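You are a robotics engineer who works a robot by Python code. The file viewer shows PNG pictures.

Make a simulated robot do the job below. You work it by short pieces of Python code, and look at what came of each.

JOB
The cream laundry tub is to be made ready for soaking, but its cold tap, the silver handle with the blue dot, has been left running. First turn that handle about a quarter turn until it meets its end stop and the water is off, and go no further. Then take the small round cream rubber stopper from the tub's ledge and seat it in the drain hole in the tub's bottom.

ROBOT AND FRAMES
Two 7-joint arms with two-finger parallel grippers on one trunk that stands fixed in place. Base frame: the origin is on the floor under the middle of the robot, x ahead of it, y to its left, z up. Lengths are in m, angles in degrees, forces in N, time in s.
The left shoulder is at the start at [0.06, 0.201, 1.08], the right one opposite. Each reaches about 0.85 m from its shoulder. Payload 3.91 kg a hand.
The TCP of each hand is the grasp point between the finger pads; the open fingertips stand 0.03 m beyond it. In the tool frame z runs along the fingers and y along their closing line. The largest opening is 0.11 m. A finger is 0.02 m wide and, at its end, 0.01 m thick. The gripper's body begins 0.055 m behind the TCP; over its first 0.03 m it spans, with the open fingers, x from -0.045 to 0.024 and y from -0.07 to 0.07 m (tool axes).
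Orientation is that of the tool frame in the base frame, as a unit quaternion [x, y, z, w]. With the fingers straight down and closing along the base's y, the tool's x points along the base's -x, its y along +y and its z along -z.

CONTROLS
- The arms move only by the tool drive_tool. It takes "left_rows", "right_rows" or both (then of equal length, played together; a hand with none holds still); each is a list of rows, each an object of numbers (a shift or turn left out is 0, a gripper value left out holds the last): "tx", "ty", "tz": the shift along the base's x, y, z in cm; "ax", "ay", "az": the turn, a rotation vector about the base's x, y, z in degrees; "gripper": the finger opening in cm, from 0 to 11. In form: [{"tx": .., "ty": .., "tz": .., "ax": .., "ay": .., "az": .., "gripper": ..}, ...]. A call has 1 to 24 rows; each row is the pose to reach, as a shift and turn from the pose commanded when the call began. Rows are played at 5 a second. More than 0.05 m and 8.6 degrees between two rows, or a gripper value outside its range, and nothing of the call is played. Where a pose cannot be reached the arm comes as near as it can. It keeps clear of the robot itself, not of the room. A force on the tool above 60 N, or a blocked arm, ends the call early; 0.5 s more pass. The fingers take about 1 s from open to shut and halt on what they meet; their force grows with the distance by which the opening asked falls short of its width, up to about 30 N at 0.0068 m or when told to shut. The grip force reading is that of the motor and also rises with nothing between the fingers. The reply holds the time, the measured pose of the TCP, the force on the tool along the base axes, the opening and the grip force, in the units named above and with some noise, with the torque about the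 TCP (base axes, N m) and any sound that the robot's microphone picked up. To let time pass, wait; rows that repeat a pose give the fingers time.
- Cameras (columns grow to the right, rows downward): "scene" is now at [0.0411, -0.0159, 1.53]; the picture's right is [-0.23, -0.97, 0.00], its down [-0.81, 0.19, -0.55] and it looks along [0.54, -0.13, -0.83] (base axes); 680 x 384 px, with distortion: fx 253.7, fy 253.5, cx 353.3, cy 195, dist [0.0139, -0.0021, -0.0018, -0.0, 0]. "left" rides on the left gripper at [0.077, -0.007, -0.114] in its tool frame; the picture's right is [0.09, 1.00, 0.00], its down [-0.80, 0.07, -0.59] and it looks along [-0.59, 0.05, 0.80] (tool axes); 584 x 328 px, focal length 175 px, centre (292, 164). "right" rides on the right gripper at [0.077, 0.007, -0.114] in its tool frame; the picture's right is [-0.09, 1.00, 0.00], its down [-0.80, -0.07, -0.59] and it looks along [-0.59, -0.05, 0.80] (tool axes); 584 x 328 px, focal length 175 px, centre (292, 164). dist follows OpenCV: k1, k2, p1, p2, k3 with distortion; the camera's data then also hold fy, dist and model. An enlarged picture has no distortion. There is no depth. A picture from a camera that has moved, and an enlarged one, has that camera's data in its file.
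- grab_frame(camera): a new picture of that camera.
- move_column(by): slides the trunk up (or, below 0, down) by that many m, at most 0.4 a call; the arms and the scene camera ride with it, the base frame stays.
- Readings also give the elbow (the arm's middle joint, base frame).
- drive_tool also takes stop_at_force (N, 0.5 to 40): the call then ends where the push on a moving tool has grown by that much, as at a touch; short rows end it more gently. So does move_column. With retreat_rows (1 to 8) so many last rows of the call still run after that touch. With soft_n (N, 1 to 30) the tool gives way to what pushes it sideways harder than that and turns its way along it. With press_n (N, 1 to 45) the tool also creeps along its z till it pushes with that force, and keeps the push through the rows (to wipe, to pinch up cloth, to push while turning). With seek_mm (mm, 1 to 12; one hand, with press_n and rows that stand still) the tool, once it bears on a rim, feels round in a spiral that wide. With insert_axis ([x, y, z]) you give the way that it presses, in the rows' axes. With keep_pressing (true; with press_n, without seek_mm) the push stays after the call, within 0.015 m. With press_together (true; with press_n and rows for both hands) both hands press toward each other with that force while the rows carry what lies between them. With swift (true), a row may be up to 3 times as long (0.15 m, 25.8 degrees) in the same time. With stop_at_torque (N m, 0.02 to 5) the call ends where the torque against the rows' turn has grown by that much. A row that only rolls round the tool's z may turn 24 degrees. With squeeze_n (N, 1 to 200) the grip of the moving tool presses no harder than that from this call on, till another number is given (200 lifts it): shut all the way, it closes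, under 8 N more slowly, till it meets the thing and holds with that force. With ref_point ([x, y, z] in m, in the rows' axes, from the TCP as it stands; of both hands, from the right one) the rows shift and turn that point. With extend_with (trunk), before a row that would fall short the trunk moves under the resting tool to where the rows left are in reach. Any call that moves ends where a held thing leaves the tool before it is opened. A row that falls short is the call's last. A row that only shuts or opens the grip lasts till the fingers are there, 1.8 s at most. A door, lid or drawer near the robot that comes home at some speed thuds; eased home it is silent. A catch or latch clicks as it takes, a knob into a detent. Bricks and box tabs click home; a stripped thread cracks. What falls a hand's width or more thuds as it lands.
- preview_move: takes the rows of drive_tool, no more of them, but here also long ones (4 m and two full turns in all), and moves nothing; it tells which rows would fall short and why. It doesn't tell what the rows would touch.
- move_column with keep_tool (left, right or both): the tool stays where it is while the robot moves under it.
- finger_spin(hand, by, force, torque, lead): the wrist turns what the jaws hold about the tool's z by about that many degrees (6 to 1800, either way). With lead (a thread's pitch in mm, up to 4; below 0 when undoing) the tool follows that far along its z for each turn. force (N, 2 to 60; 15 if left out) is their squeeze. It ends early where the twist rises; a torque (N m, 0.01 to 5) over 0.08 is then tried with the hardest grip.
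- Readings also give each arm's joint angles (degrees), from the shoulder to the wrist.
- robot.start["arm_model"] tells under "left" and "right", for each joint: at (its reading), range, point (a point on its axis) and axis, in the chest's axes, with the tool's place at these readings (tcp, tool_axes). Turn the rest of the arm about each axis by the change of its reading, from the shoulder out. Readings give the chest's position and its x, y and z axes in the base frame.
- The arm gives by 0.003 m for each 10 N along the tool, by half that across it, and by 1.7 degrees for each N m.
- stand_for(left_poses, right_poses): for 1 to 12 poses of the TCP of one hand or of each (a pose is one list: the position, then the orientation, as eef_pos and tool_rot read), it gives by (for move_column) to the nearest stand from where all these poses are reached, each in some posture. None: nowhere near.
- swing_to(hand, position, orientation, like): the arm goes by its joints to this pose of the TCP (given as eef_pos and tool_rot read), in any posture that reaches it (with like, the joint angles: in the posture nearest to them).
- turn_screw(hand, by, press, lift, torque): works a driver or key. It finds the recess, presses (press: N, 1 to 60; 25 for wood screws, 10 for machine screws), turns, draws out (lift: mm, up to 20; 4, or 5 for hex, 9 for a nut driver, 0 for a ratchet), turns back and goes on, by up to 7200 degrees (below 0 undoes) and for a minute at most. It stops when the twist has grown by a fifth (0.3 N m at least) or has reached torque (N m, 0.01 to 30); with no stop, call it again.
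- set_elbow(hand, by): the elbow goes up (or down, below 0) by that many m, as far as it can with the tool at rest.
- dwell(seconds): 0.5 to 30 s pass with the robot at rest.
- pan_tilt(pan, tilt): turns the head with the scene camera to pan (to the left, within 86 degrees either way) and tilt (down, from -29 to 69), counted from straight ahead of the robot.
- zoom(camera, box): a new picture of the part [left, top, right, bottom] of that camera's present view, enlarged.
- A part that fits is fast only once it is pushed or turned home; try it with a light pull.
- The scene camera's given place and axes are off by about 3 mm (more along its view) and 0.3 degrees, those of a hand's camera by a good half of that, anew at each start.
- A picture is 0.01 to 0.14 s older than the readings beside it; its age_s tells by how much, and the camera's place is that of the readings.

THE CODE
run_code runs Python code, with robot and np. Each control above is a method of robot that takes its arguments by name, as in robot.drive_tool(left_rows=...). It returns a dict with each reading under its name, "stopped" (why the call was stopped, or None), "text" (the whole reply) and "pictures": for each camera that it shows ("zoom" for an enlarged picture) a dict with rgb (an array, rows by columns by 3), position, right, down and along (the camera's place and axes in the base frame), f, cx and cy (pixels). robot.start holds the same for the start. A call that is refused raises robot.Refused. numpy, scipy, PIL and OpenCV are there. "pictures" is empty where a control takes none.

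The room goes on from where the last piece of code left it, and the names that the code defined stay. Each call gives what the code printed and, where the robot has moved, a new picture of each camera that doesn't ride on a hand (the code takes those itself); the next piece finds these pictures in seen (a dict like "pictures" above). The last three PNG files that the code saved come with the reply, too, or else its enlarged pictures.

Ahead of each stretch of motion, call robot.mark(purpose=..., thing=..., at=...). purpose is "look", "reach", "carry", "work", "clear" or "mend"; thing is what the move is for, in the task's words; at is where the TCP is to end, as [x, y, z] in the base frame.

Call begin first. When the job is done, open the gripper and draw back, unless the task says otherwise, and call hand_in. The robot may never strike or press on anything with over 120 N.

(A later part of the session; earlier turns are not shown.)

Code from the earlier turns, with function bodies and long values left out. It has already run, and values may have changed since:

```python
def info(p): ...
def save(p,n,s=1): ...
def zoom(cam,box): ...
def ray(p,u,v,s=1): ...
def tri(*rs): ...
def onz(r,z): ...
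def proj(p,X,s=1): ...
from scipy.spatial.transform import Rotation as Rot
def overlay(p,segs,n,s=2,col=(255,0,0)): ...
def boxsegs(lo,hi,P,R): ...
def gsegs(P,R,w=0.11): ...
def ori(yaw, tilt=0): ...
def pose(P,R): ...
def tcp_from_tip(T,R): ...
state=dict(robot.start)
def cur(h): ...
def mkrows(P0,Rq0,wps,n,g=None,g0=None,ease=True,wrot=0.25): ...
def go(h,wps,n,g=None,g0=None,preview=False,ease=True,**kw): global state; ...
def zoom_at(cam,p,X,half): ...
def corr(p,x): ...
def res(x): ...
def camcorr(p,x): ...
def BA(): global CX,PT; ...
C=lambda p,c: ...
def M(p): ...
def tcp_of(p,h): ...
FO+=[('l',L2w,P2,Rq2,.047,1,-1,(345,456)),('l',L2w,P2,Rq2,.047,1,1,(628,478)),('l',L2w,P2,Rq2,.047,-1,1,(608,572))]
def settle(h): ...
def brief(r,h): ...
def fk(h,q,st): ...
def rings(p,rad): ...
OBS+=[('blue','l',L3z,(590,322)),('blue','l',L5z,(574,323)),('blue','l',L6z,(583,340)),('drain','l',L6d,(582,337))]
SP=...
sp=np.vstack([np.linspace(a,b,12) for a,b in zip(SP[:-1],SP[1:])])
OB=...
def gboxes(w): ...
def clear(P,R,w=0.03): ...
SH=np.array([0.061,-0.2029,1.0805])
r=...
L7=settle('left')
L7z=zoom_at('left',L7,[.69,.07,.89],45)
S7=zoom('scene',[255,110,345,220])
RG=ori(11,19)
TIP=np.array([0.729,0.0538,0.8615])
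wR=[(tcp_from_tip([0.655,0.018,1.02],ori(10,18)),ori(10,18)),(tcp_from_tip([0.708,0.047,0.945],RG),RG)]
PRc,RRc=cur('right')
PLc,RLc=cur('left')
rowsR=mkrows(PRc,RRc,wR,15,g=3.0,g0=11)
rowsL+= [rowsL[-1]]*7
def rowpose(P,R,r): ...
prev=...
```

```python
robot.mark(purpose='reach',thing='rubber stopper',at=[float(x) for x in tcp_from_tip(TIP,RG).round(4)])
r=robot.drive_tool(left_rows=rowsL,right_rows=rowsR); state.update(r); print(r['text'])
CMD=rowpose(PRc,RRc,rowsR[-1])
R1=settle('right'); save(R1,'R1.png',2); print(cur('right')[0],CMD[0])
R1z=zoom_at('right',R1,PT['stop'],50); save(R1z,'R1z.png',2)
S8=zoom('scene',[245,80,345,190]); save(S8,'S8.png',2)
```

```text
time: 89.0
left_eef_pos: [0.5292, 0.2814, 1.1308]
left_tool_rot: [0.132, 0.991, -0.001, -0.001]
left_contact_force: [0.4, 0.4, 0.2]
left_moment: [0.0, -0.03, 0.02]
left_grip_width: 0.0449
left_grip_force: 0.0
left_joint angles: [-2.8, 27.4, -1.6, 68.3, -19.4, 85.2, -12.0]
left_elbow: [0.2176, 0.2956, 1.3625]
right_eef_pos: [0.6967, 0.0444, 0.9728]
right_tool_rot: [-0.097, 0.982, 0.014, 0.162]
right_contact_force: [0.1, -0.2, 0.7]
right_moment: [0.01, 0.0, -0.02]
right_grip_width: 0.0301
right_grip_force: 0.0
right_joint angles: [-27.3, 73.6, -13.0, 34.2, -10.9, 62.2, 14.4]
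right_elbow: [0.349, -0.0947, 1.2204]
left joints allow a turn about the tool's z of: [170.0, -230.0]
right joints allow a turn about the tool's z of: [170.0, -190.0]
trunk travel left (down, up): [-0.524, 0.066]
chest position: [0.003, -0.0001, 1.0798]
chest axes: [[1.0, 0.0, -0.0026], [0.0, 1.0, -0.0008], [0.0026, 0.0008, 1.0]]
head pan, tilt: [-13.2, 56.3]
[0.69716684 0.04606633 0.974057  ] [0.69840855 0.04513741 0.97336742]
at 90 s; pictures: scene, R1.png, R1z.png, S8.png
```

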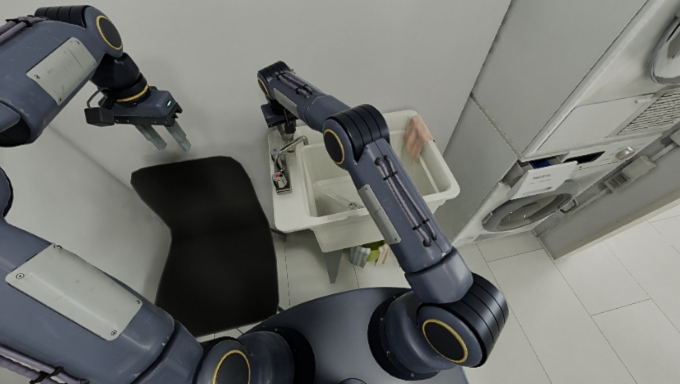

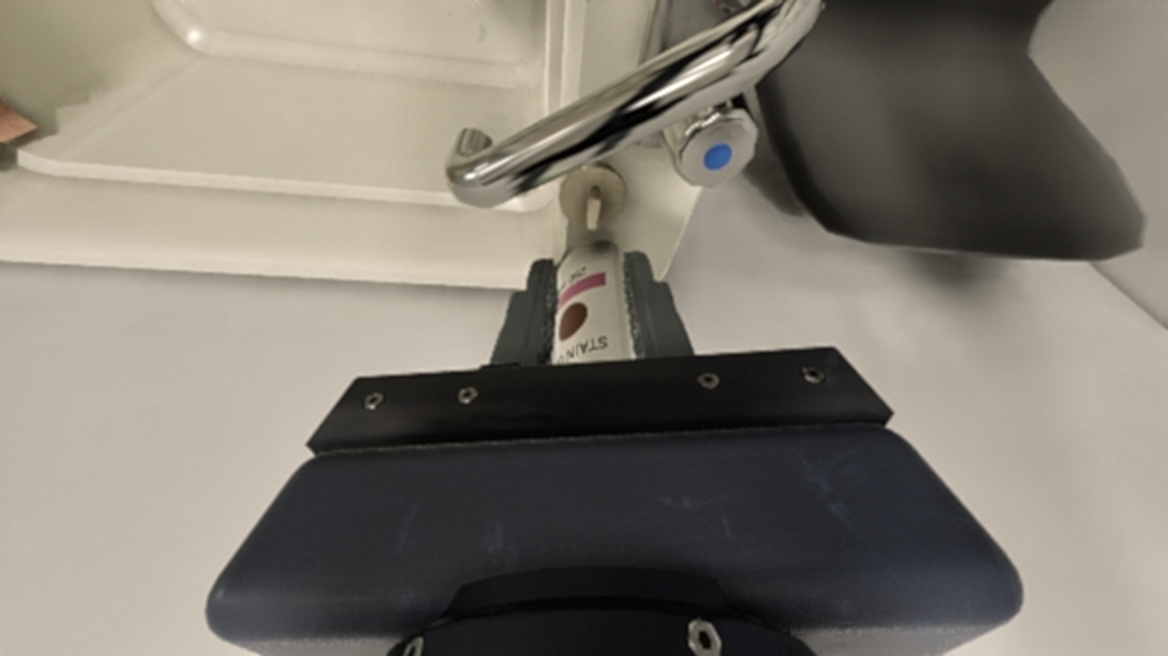

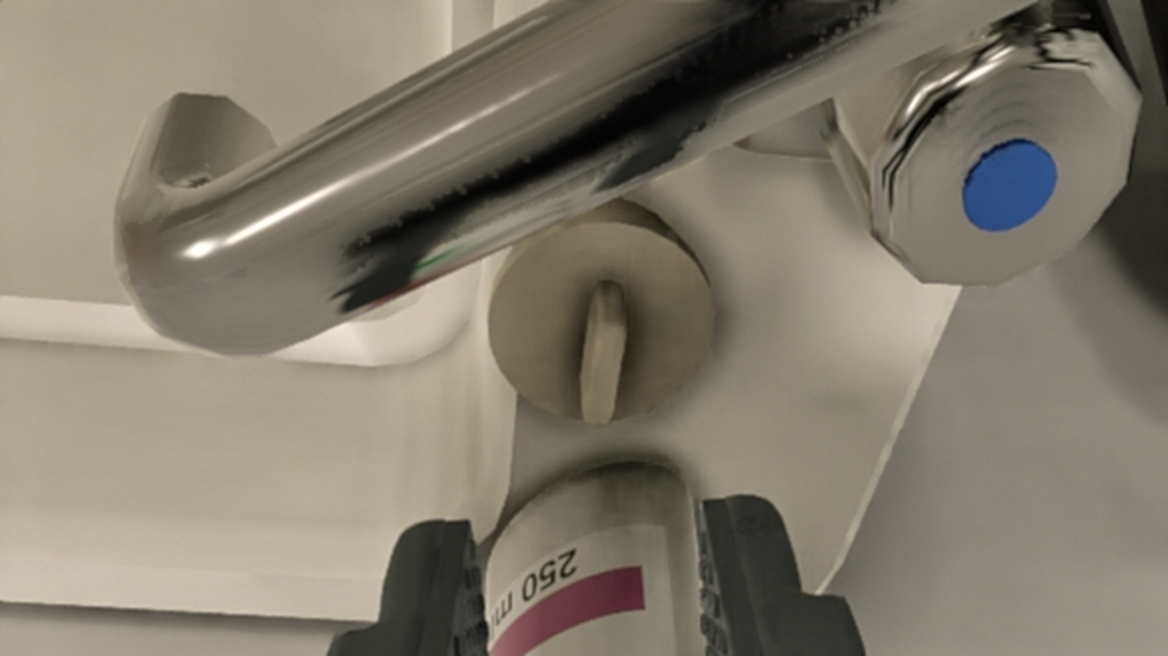

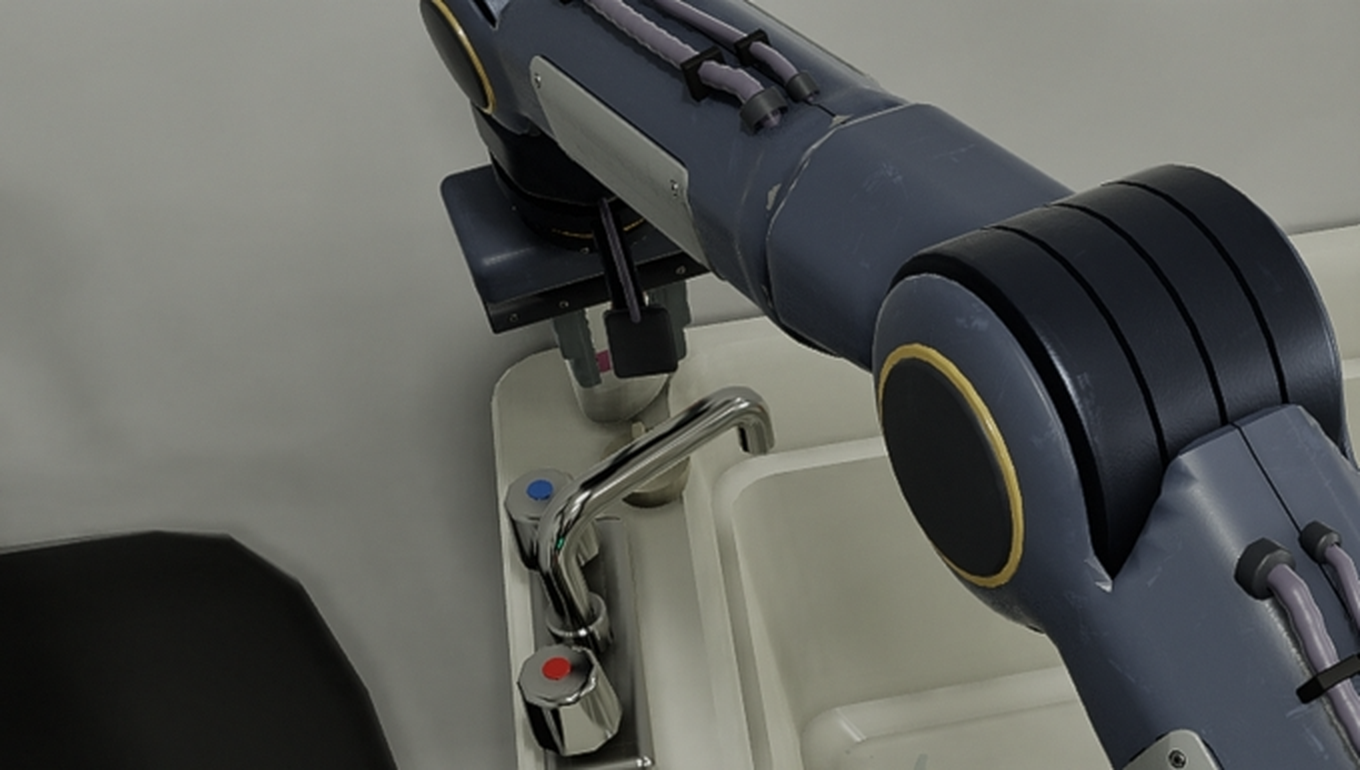

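```python
OBS+=[('blue','r',R1z,(1009,186)),('stop','r',R1z,(601,326)),('tabfar','r',R1z,(597,417)),('blue','l',L7z,(643,198)),('tabfar','l',L7z,(618,483))]
Pq,Rq=tcp_of(R1z,'right')
FO+=[('r',R1z,Pq,Rq,.0301,1,-1,(470,521)),('r',R1z,Pq,Rq,.0301,1,1,(703,501))]
BA()
print('from R only',onz(ray(C(R1z,'r'),601,326,2),PT['stop'][2]),onz(ray(C(R1z,'r'),1009,186,2),PT['blue'][2]))
print('tab foot near',onz(ray(C(R1z,'r'),607,281,2),PT['stop'][2]))
overlay(C(R1,'r'),[SP]+gsegs(Pq,Rq,.03)[12:],'o1.png')
print('mount check',Rot.from_quat(r['right_tool_rot']).inv().apply(R1['position']-r['right_eef_pos']))
settle('right');print(cur('right')[0],(cur('right')[1]*RG.inv()).as_rotvec(degrees=True))
go('right',[(tcp_from_tip(TIP,RG),RG)],6,preview=True);
Lx=settle('left'); Lxz=zoom_at('left',Lx,[.69,.05,.95],45); save(Lxz,'Lxz.png',2)
```

```text
s [-0.18  0.25 -0.06] [-0.9  2.8  2.1]
l [-0.2   0.1  -0.04] [0.1 1.3 3.1]
r [-0.21 -0.12 -0.24] [-0.8  1.1  0.8]
tip [0.0094 0.0297] rms 0.89 max 2.9 51
blue [0.6636 0.0977 0.9137] [0.2 0.2 0.8]
red [0.5565 0.098  0.913 ] [0.4 0.4 0.9]
drain [ 0.6268 -0.1562  0.5127] [0.7 1.  2.4]
stop [0.7278 0.0541 0.8581] [0.7 0.3 1.4]
cap [0.8033 0.059  1.0548] [6.9 0.6 3.6]
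tabfar [0.7378 0.0544 0.8741] [0.7 0.3 1.2]
tabnear [0.7164 0.0547 0.8738] [1.  0.4 2.4]
from R only [0.7281 0.0548 0.8581] [0.6634 0.0977 0.9137]
tab foot near [0.7181 0.0546 0.8581]
mount check [ 0.07658717  0.00654623 -0.11508154]
[0.69714919 0.04606438 0.97403345] [-0.29280246  0.12697787  0.21813572]
every row is in reach
at 95 s; pictures: scene, o1.png, Lxz.png
```

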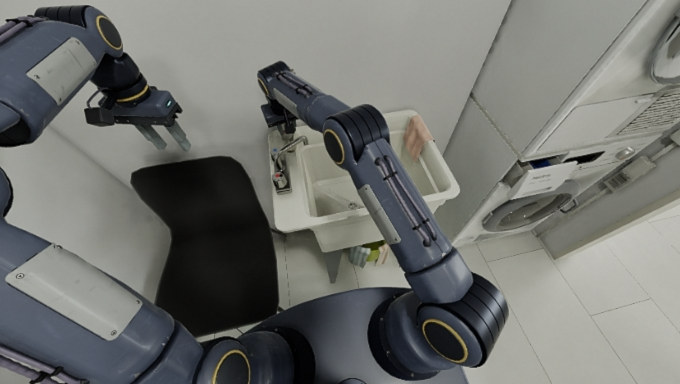

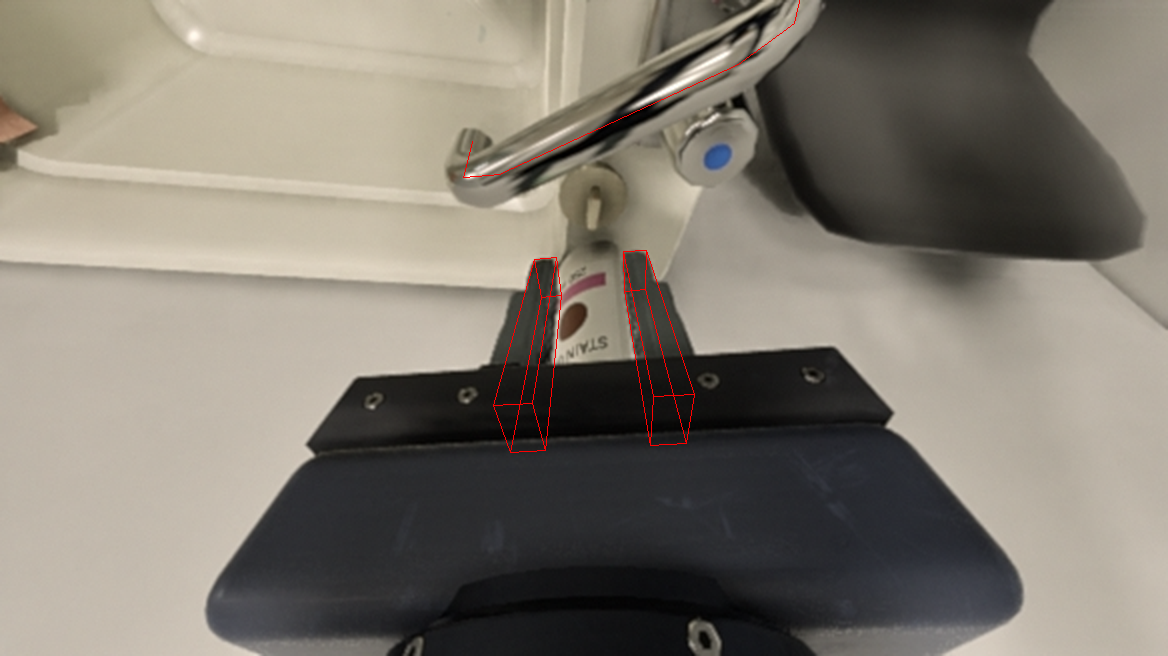

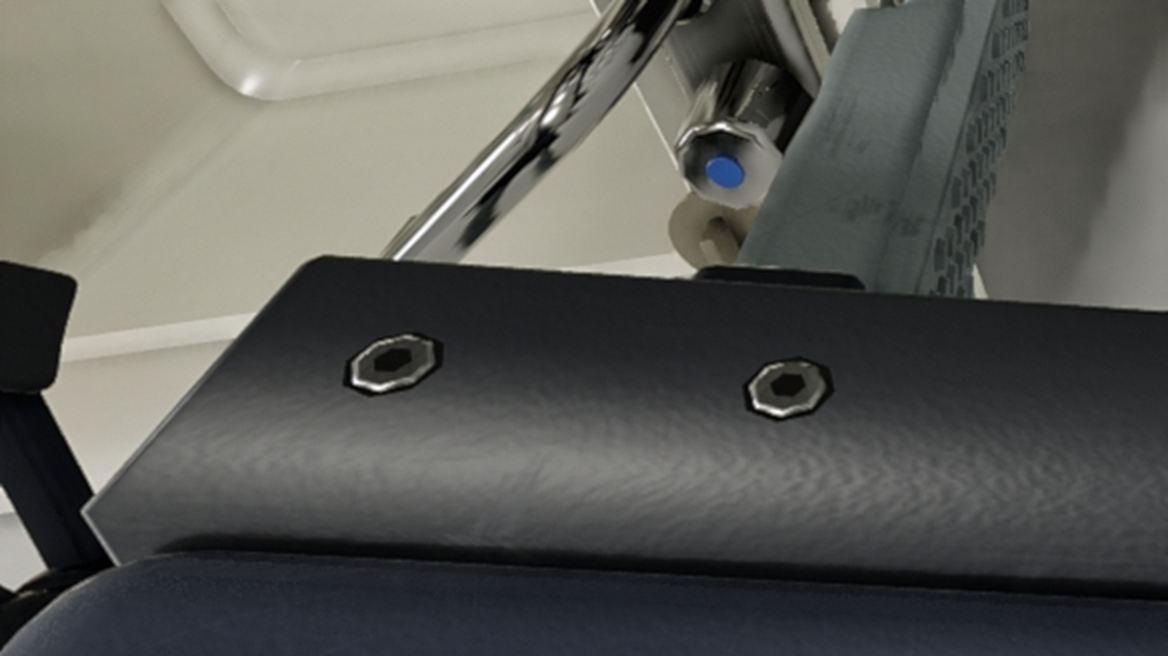

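```python
TIP=np.array([0.7305,0.0552,0.8620])
robot.mark(purpose='reach',thing='rubber stopper',at=[float(x) for x in tcp_from_tip(TIP,RG).round(4)])
r=go('right',[(tcp_from_tip([0.725,0.0535,0.895],RG),RG),(tcp_from_tip(TIP,RG),RG)],8,g=2.4,ease=False,stop_at_force=4)
R2=settle('right'); save(R2,'R2.png',2); P,R=cur('right'); print(P+R.apply([0,0,.03]),(R*RG.inv()).as_rotvec(degrees=True),clear(P,R,.024))
R2z=zoom_at('right',R2,PT['stop'],45); save(R2z,'R2z.png',2)
S9=zoom('scene',[255,110,325,180]); save(S9,'S9.png',2)
```

```text
time: 98.7
left_eef_pos: [0.5293, 0.2815, 1.1307]
left_tool_rot: [0.132, 0.991, -0.001, -0.001]
left_contact_force: [-0.7, -0.4, -0.2]
left_moment: [-0.01, 0.01, -0.02]
left_grip_width: 0.0449
left_grip_force: 0.0
left_joint angles: [-2.8, 27.4, -1.6, 68.3, -19.4, 85.2, -12.0]
left_elbow: [0.2139, 0.2965, 1.367]
right_eef_pos: [0.7208, 0.0537, 0.8881]
right_tool_rot: [-0.092, 0.982, 0.018, 0.162]
right_contact_force: [0.1, 0.4, 0.9]
right_moment: [0.02, 0.0, 0.01]
right_grip_width: 0.0238
right_grip_force: 0.0
right_joint angles: [-23.1, 87.6, -12.6, 20.1, -10.5, 61.6, 13.9]
right_elbow: [0.3701, -0.0819, 1.1372]
right joints allow a turn about the tool's z of: [160.0, -190.0]
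trunk travel left (down, up): [-0.524, 0.066]
chest position: [0.0032, 0.0, 1.0798]
chest axes: [[1.0, 0.0, -0.0028], [0.0, 1.0, -0.0009], [0.0028, 0.0009, 1.0]]
head pan, tilt: [-13.2, 56.3]
[0.73090477 0.0563644  0.86147533] [ 0.0924682   0.11903082 -0.16935601] {'spout': (0.0081, 'cam'), 'handle': (0.0112, 'body'), 'bottle': (0.0288, 'bump')}
at 100 s; pictures: scene, R2.png, R2z.png, S9.png
```

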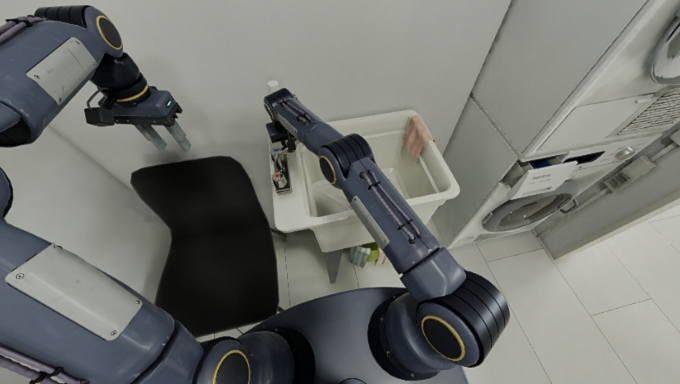

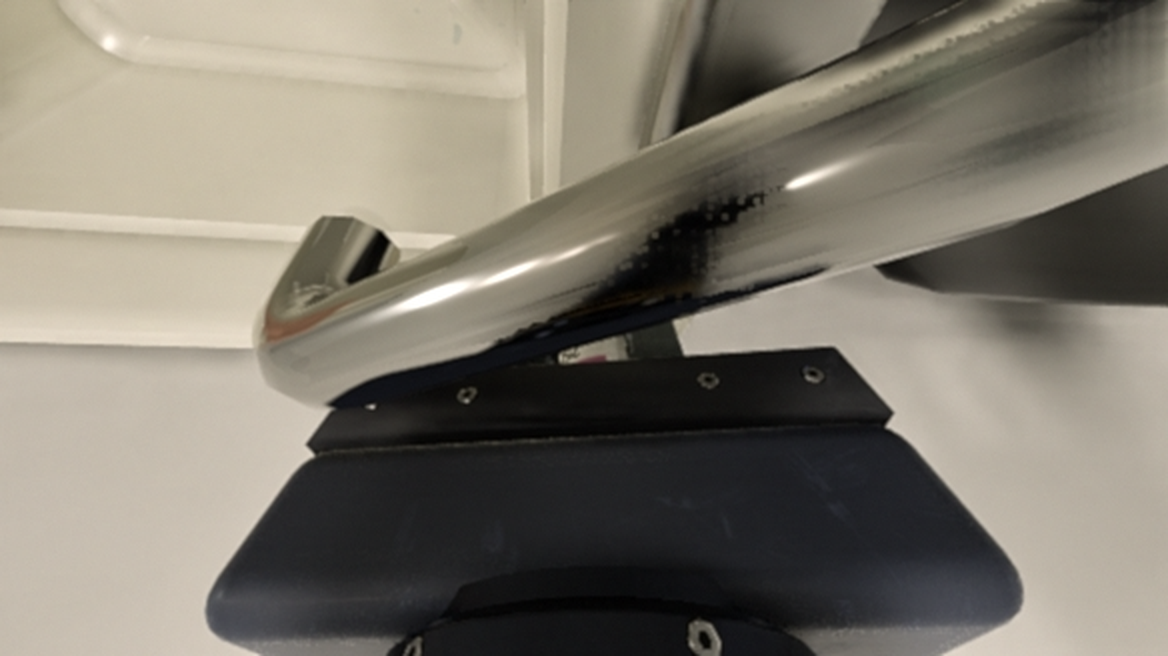

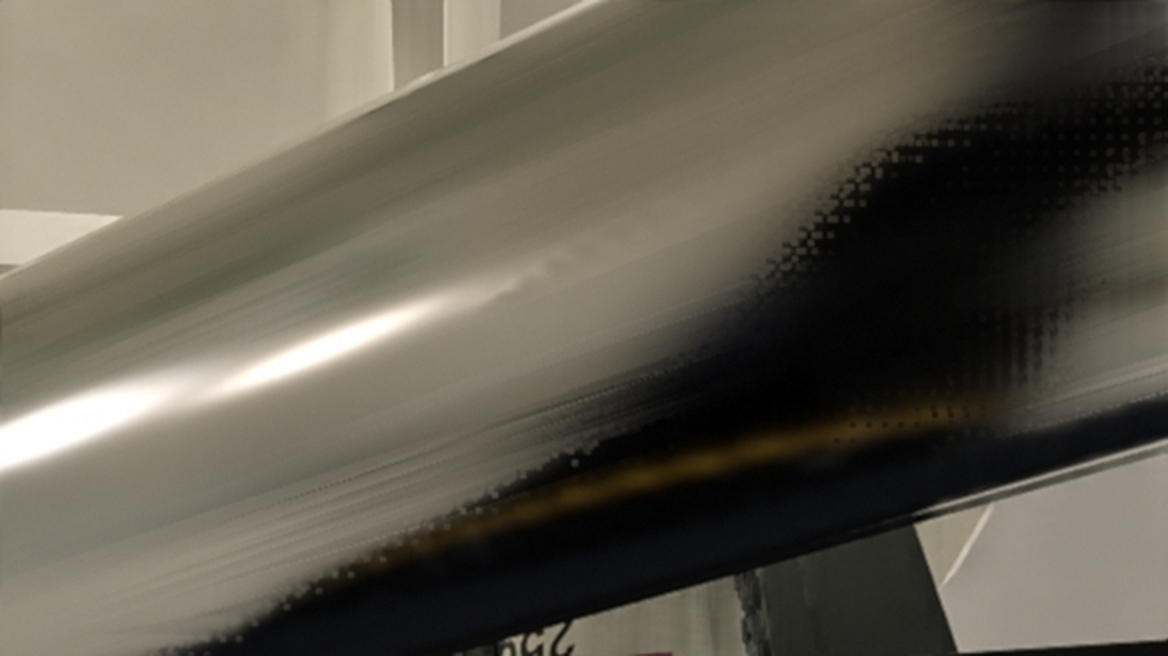

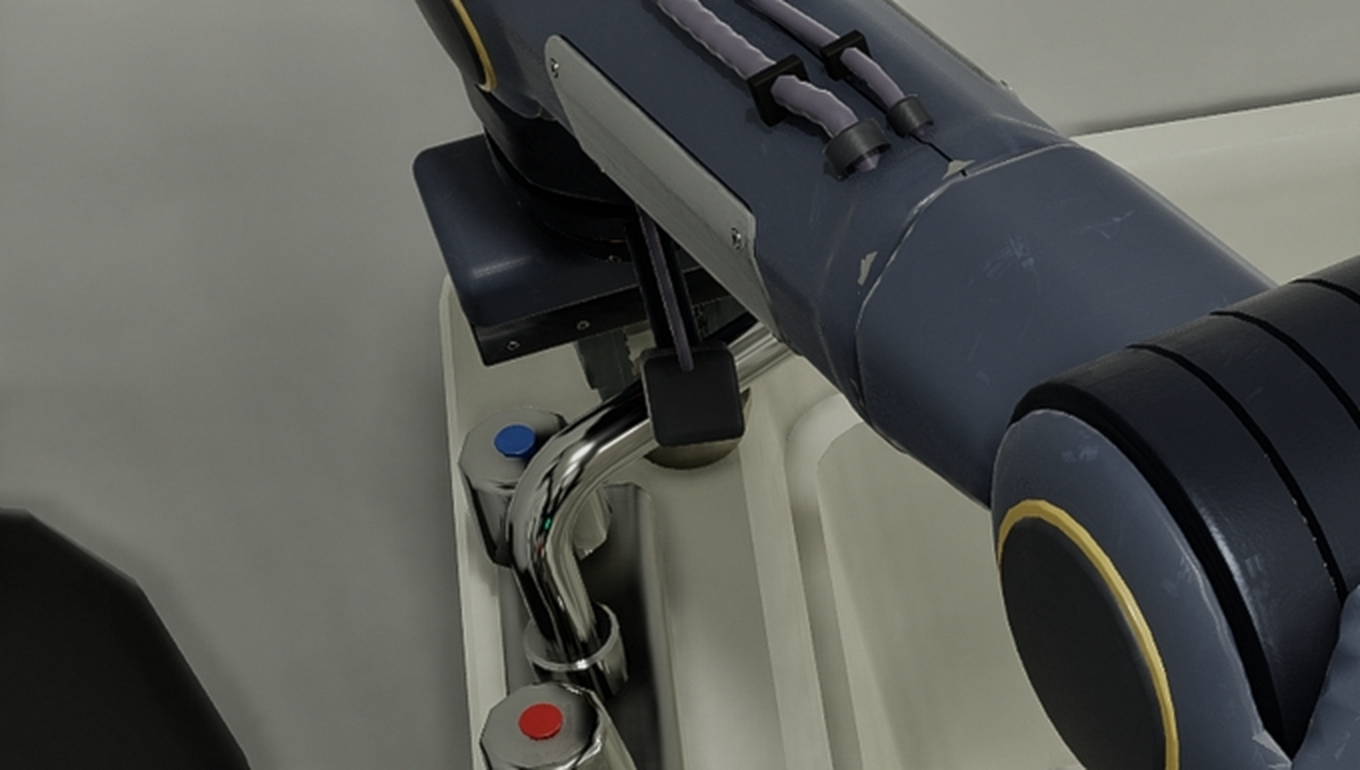

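```python
La=zoom_at('left',Lx,PT['stop'],28); save(La,'La.png',2)
r=robot.drive_tool(right_rows=[dict(ty=-0.06,gripper=1.4),dict(ty=-0.06,gripper=0)],squeeze_n=200); state.update(r); brief(r,'right')
Lb=zoom_at('left',Lx,PT['stop'],28); save(Lb,'Lb.png',2)
R3=settle('right'); PG,RGm=cur('right'); print(PG+RGm.apply([0,0,.03]))
```

```text
None {'time': 105.3, 'right_eef_pos': [0.7208, 0.0515, 0.8899], 'right_tool_rot': [-0.092, 0.982, 0.017, 0.166], 'right_contact_force': [-0.5, -0.4, 0.7], 'right_moment': [-0.01, 0.04, -0.02], 'right_grip_width': 0.0049, 'right_grip_force': 29.7, 'right_joint angles': [-23.2, 87.0, -12.7, 21.2, -10.6, 60.6, 14.1], 'right_elbow': [0.3684, -0.0813, 1.1409], "right joints allow a turn about the tool's z of": [160.0, -190.0]}
[0.73017601 0.05509508 0.86128415]
at 106 s; pictures: scene, La.png, Lb.png
```

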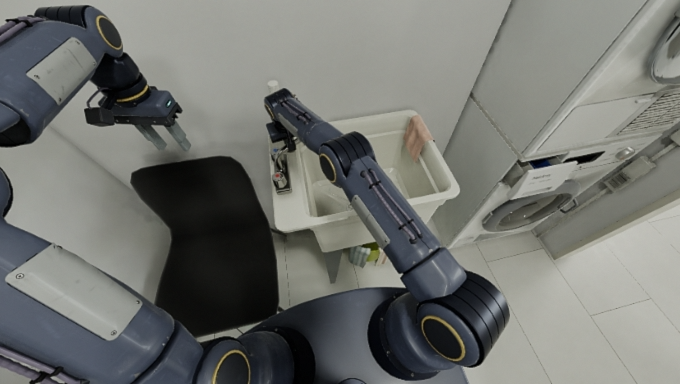

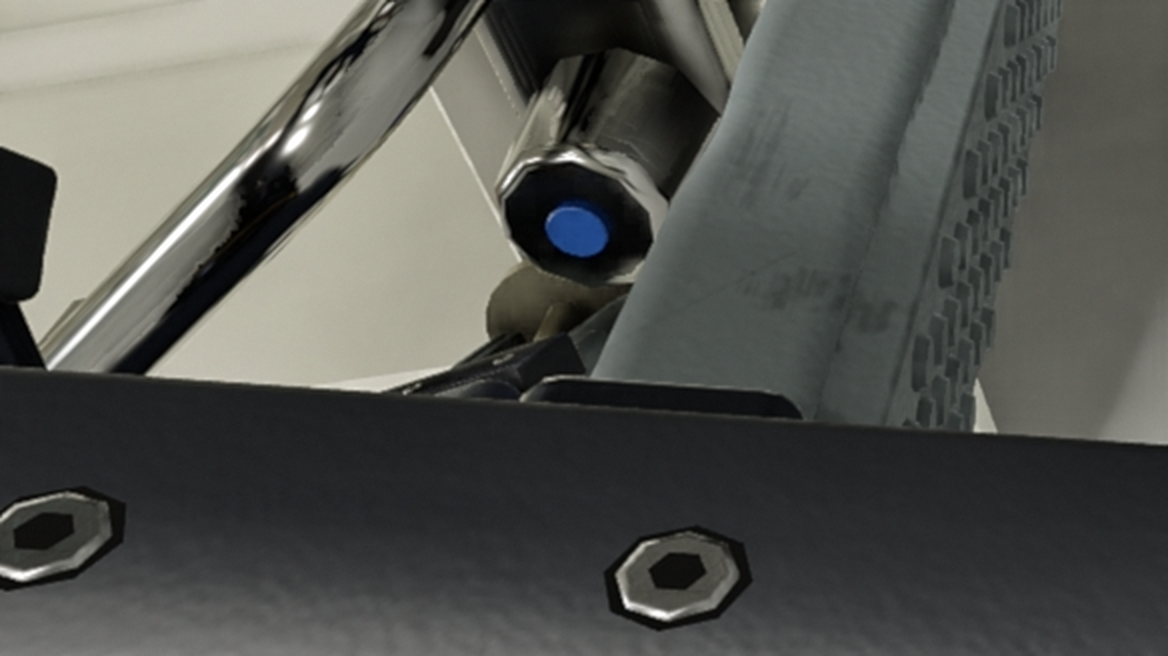

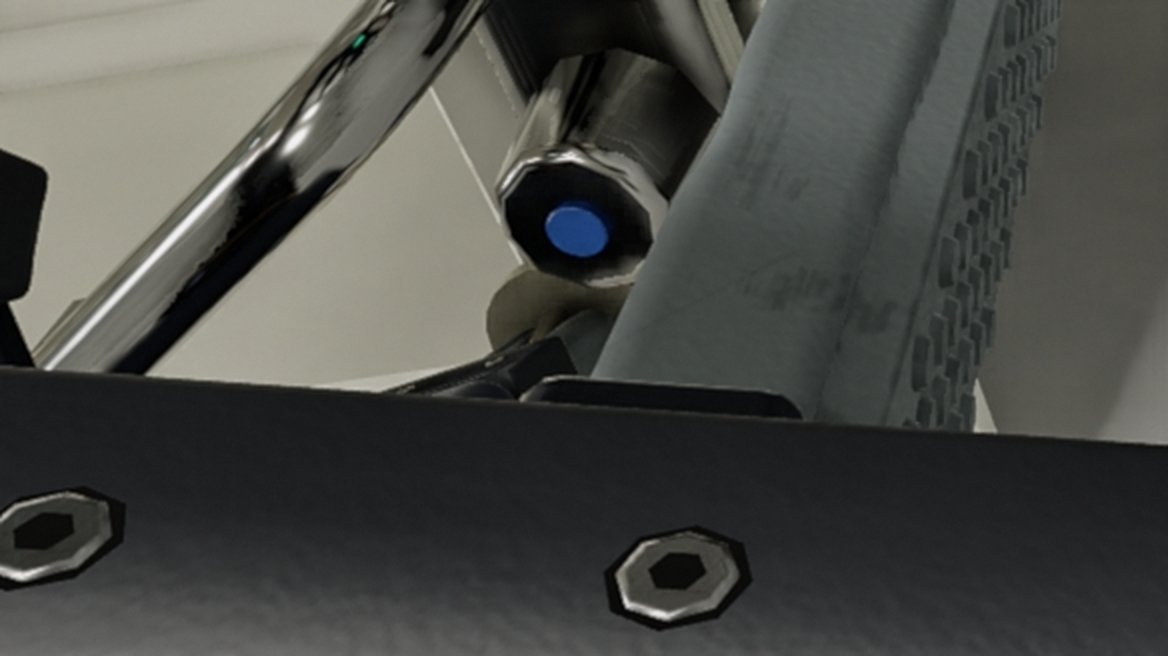

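```python
STL=RGm.inv().apply(np.array([0.7281,0.0548,0.8581])-PG); print('stopper top in tool',STL)
def stopclear(P,R):
    c=P+R.apply(STL)-[0,0,0.008]
    return {n:round(float(np.linalg.norm(p-c,axis=1).min()-rad-0.025),3) for n,(p,rad) in OB.items()}
def W(t,y,tl=19): return (tcp_from_tip(t,ori(y,tl)),ori(y,tl))
wC=[W([0.728,0.051,0.90],12),W([0.724,-0.005,0.925],17),W([0.70,-0.09,0.915],28),W([0.652,-0.145,0.85],43),W([0.628,-0.155,0.76],54)]
rowsC=mkrows(PG,RGm,wC,16)
prev=PG
for rw in rowsC:
    P,R=rowpose(PG,RGm,rw); print(P.round(3),np.linalg.norm(P-prev).round(3),np.linalg.norm(P+R.apply([0,0,-.205])-SH).round(3),clear(P,R,.005),stopclear(P,R)); prev=P
print(robot.preview_move(right_rows=rowsC)['text'])
```

```text
stopper top in tool [3.02697289e-03 8.83684103e-05 3.23163239e-02]
[0.72  0.053 0.904] 0.014 0.641 {'spout': (0.0152, 'body'), 'handle': (0.0246, 'body'), 'bottle': (0.0308, 'bump')} {'spout': 0.065, 'handle': 0.029, 'bottle': 0.022}
[0.719 0.051 0.921] 0.017 0.64 {'spout': (0.022, 'body'), 'handle': (0.0314, 'f1'), 'bottle': (0.032, 'bump')} {'spout': 0.056, 'handle': 0.029, 'bottle': 0.023}
[0.718 0.044 0.935] 0.015 0.638 {'spout': (0.0288, 'body'), 'handle': (0.037, 'f1'), 'bottle': (0.0344, 'bump')} {'spout': 0.047, 'handle': 0.032, 'bottle': 0.027}
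[0.717 0.022 0.947] 0.026 0.629 {'spout': (0.0345, 'f2'), 'handle': (0.0539, 'f1'), 'bottle': (0.0418, 'bump')} {'spout': 0.031, 'handle': 0.047, 'bottle': 0.038}
[ 0.715 -0.008  0.953] 0.03 0.619 {'spout': (0.0269, 'f1'), 'handle': (0.0785, 'f1'), 'bottle': (0.0571, 'bump')} {'spout': 0.022, 'handle': 0.071, 'bottle': 0.057}
[ 0.71  -0.037  0.952] 0.029 0.607 {'spout': (0.0271, 'f1'), 'handle': (0.1027, 'f1'), 'bottle': (0.0788, 'bump')} {'spout': 0.025, 'handle': 0.094, 'bottle': 0.079}
[ 0.701 -0.068  0.949] 0.032 0.593 {'spout': (0.0462, 'f1'), 'handle': (0.1278, 'f1'), 'bottle': (0.1065, 'bump')} {'spout': 0.04, 'handle': 0.12, 'bottle': 0.107}
[ 0.691 -0.095  0.943] 0.029 0.579 {'spout': (0.0621, 'body'), 'handle': (0.1488, 'f1'), 'bottle': (0.1331, 'bump')} {'spout': 0.059, 'handle': 0.143, 'bottle': 0.133}
[ 0.678 -0.117  0.931] 0.029 0.564 {'spout': (0.0711, 'body'), 'handle': (0.1644, 'body'), 'bottle': (0.1607, 'bump')} {'spout': 0.079, 'handle': 0.163, 'bottle': 0.16}
[ 0.661 -0.137  0.909] 0.034 0.548 {'spout': (0.0863, 'body'), 'handle': (0.1777, 'body'), 'bottle': (0.1883, 'bump')} {'spout': 0.103, 'handle': 0.181, 'bottle': 0.185}
[ 0.648 -0.15   0.885] 0.03 0.537 {'spout': (0.1014, 'bump'), 'handle': (0.1889, 'body'), 'bottle': (0.2091, 'bump')} {'spout': 0.124, 'handle': 0.195, 'bottle': 0.204}
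[ 0.639 -0.155  0.862] 0.024 0.531 {'spout': (0.1083, 'bump'), 'handle': (0.1958, 'body'), 'bottle': (0.2209, 'bump')} {'spout': 0.14, 'handle': 0.204, 'bottle': 0.216}
[ 0.632 -0.159  0.84 ] 0.024 0.529 {'spout': (0.1144, 'bump'), 'handle': (0.1988, 'bump'), 'bottle': (0.229, 'bump')} {'spout': 0.157, 'handle': 0.213, 'bottle': 0.227}
[ 0.627 -0.162  0.819] 0.022 0.528 {'spout': (0.1217, 'bump'), 'handle': (0.2024, 'bump'), 'bottle': (0.234, 'bump')} {'spout': 0.173, 'handle': 0.222, 'bottle': 0.237}
[ 0.624 -0.163  0.802] 0.018 0.53 {'spout': (0.1291, 'bump'), 'handle': (0.2047, 'bump'), 'bottle': (0.2364, 'bump')} {'spout': 0.186, 'handle': 0.23, 'bottle': 0.245}
[ 0.622 -0.163  0.788] 0.013 0.531 {'spout': (0.1348, 'bump'), 'handle': (0.2059, 'bump'), 'bottle': (0.237, 'bump')} {'spout': 0.196, 'handle': 0.235, 'bottle': 0.251}
every row is in reach
at 110 s; pictures: scene
```

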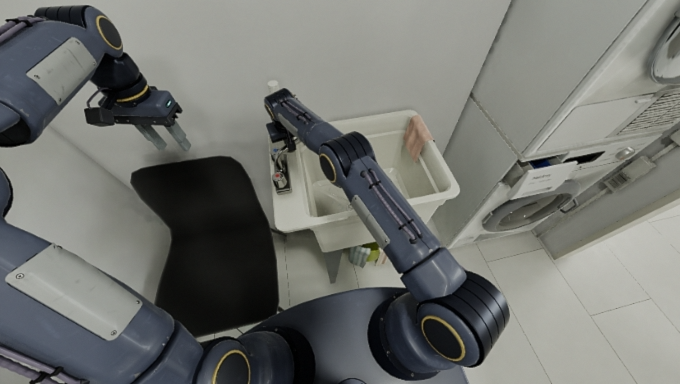

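```python
robot.mark(purpose='carry',thing='rubber stopper',at=[0.622,-0.163,0.55])
r=robot.drive_tool(right_rows=rowsC); state.update(r); brief(r,'right'); print(r['text'].split('\n')[-1])
R4=settle('right'); save(R4,'R4.png',2); P4,Rq4=cur('right'); print(P4)
R4z=zoom('right',[195,50,395,162]); save(R4z,'R4z.png',2)
Lx=settle('left'); Lc=zoom_at('left',Lx,P4+[0,0,-.04],40); save(Lc,'Lc.png',2)
```

```text
None {'time': 114.6, 'right_eef_pos': [0.6205, -0.1663, 0.7892], 'right_tool_rot': [-0.447, 0.879, 0.074, 0.147], 'right_contact_force': [0.7, 0.4, 0.1], 'right_moment': [0.0, 0.0, -0.01], 'right_grip_width': 0.0049, 'right_grip_force': 29.8, 'right_joint angles': [8.3, 65.1, 5.2, 71.5, -14.9, 32.6, -50.7], 'right_elbow': [0.3609, -0.291, 1.1978], "right joints allow a turn about the tool's z of": [270.0, -150.0]}
head pan, tilt: [-13.2, 56.3]
[ 0.61919368 -0.16440383  0.78980848]
at 116 s; pictures: scene, R4.png, R4z.png, Lc.png
```

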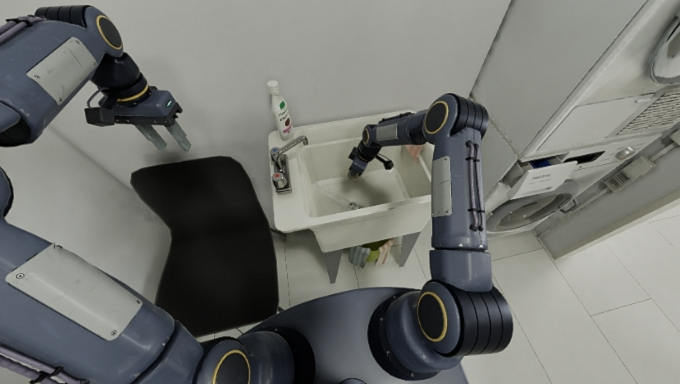

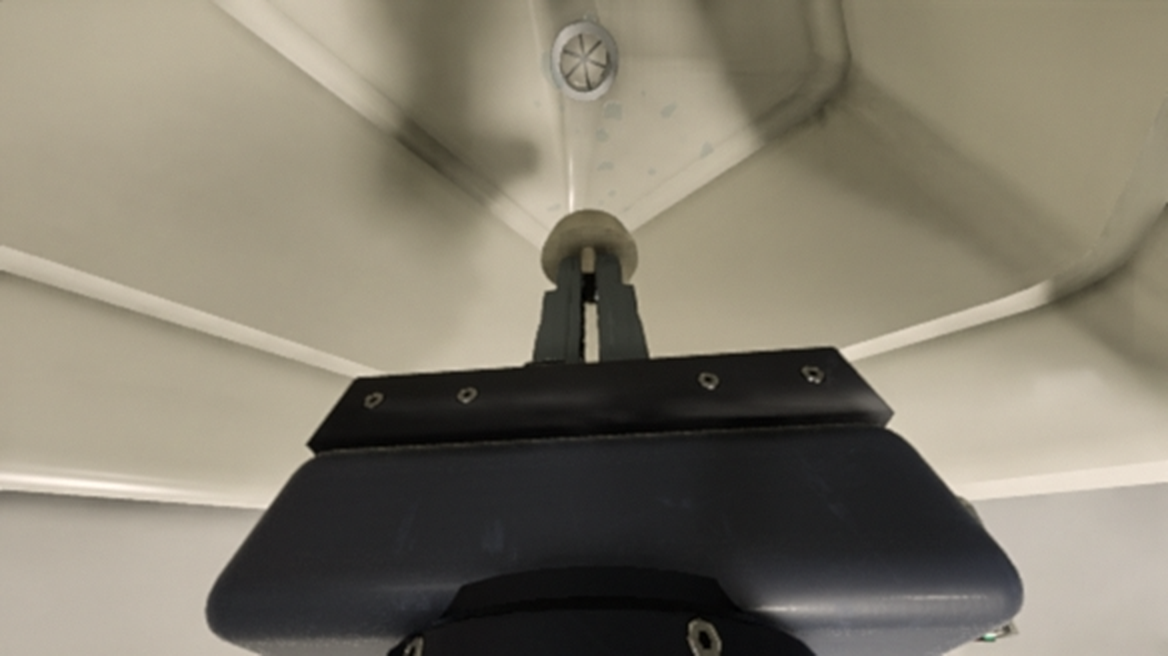

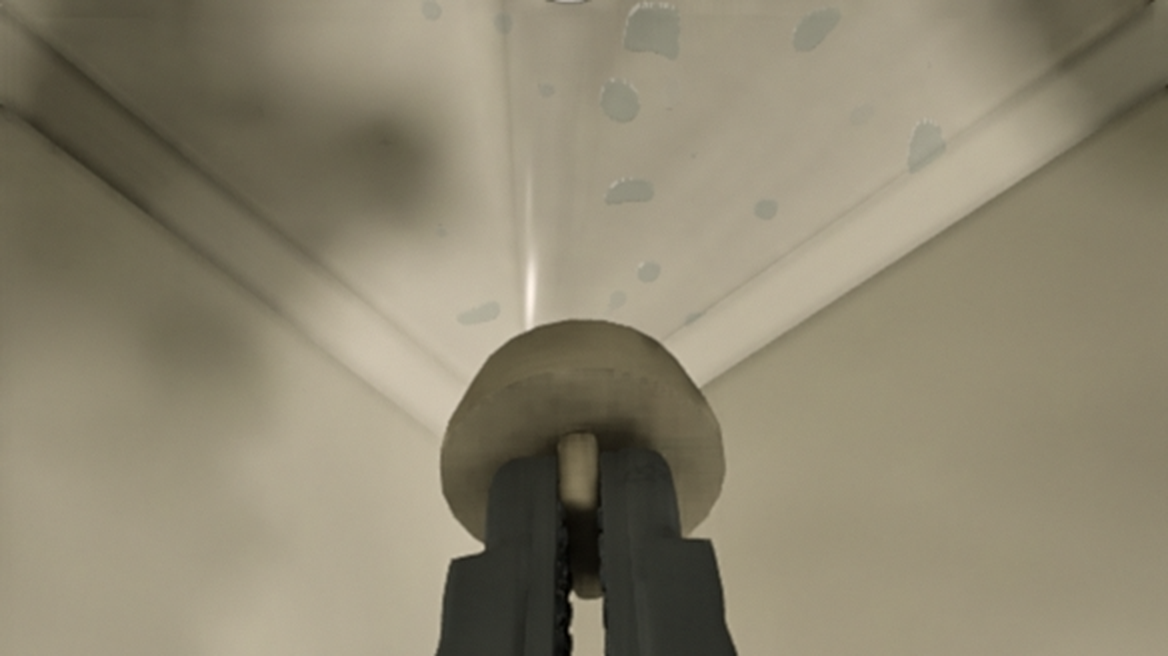

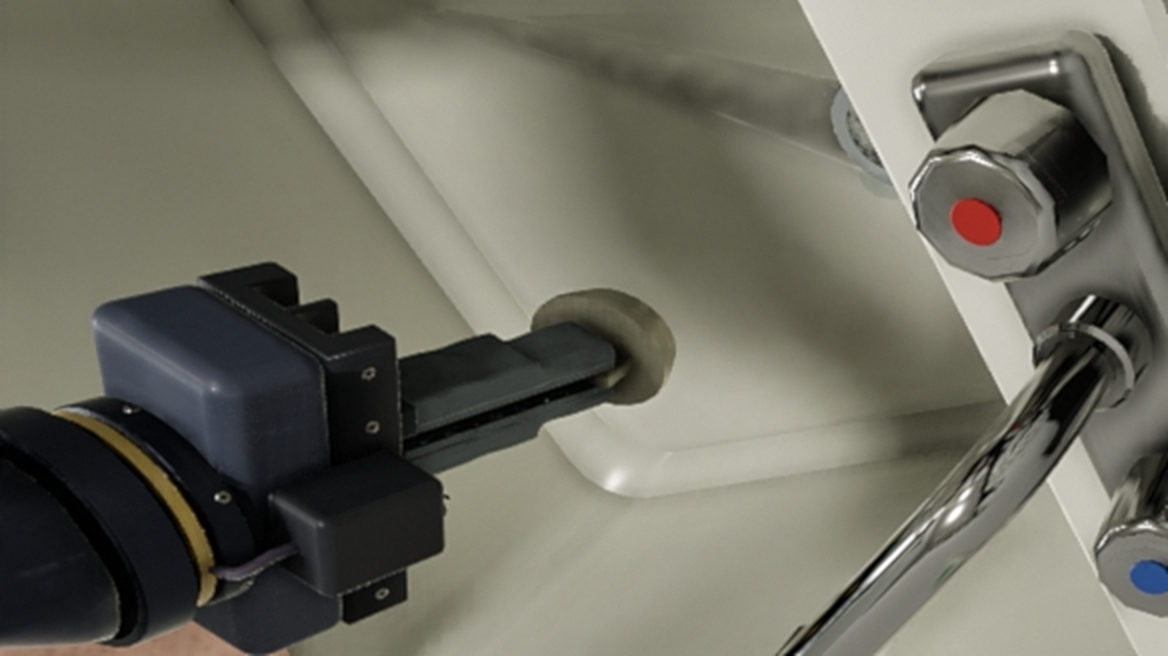

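```python
R4d=zoom_at('right',R4,PT['drain'],28)
def circ(c,r,n=np.array([0,0,1.])):
    u=np.cross(n,[1,0,0]);u/=np.linalg.norm(u);v=np.cross(n,u)
    return [np.array(c)+r*(np.cos(t)*u+np.sin(t)*v) for t in np.linspace(0,2*np.pi,60)]
NL=RGm.inv().apply([0,0,1.])
def stsegs(P,R):
    c=P+R.apply(STL); n=R.apply(NL); return [circ(c,.0228,n),circ(c-.016*n,.019,n)]
overlay(C(R4z,'r'),stsegs(*tcp_of(R4z,'right')),'o1.png')
overlay(C(R4d,'r'),[circ(PT['drain'],.0295),circ(PT['drain'],.0215)],'o2.png')
Sx=zoom('scene',[335,150,385,185]); overlay(C(Sx,'s'),stsegs(*tcp_of(R4d,'right')),'o3.png')
```

```text
at 121 s; pictures: o1.png, o2.png, o3.png
```

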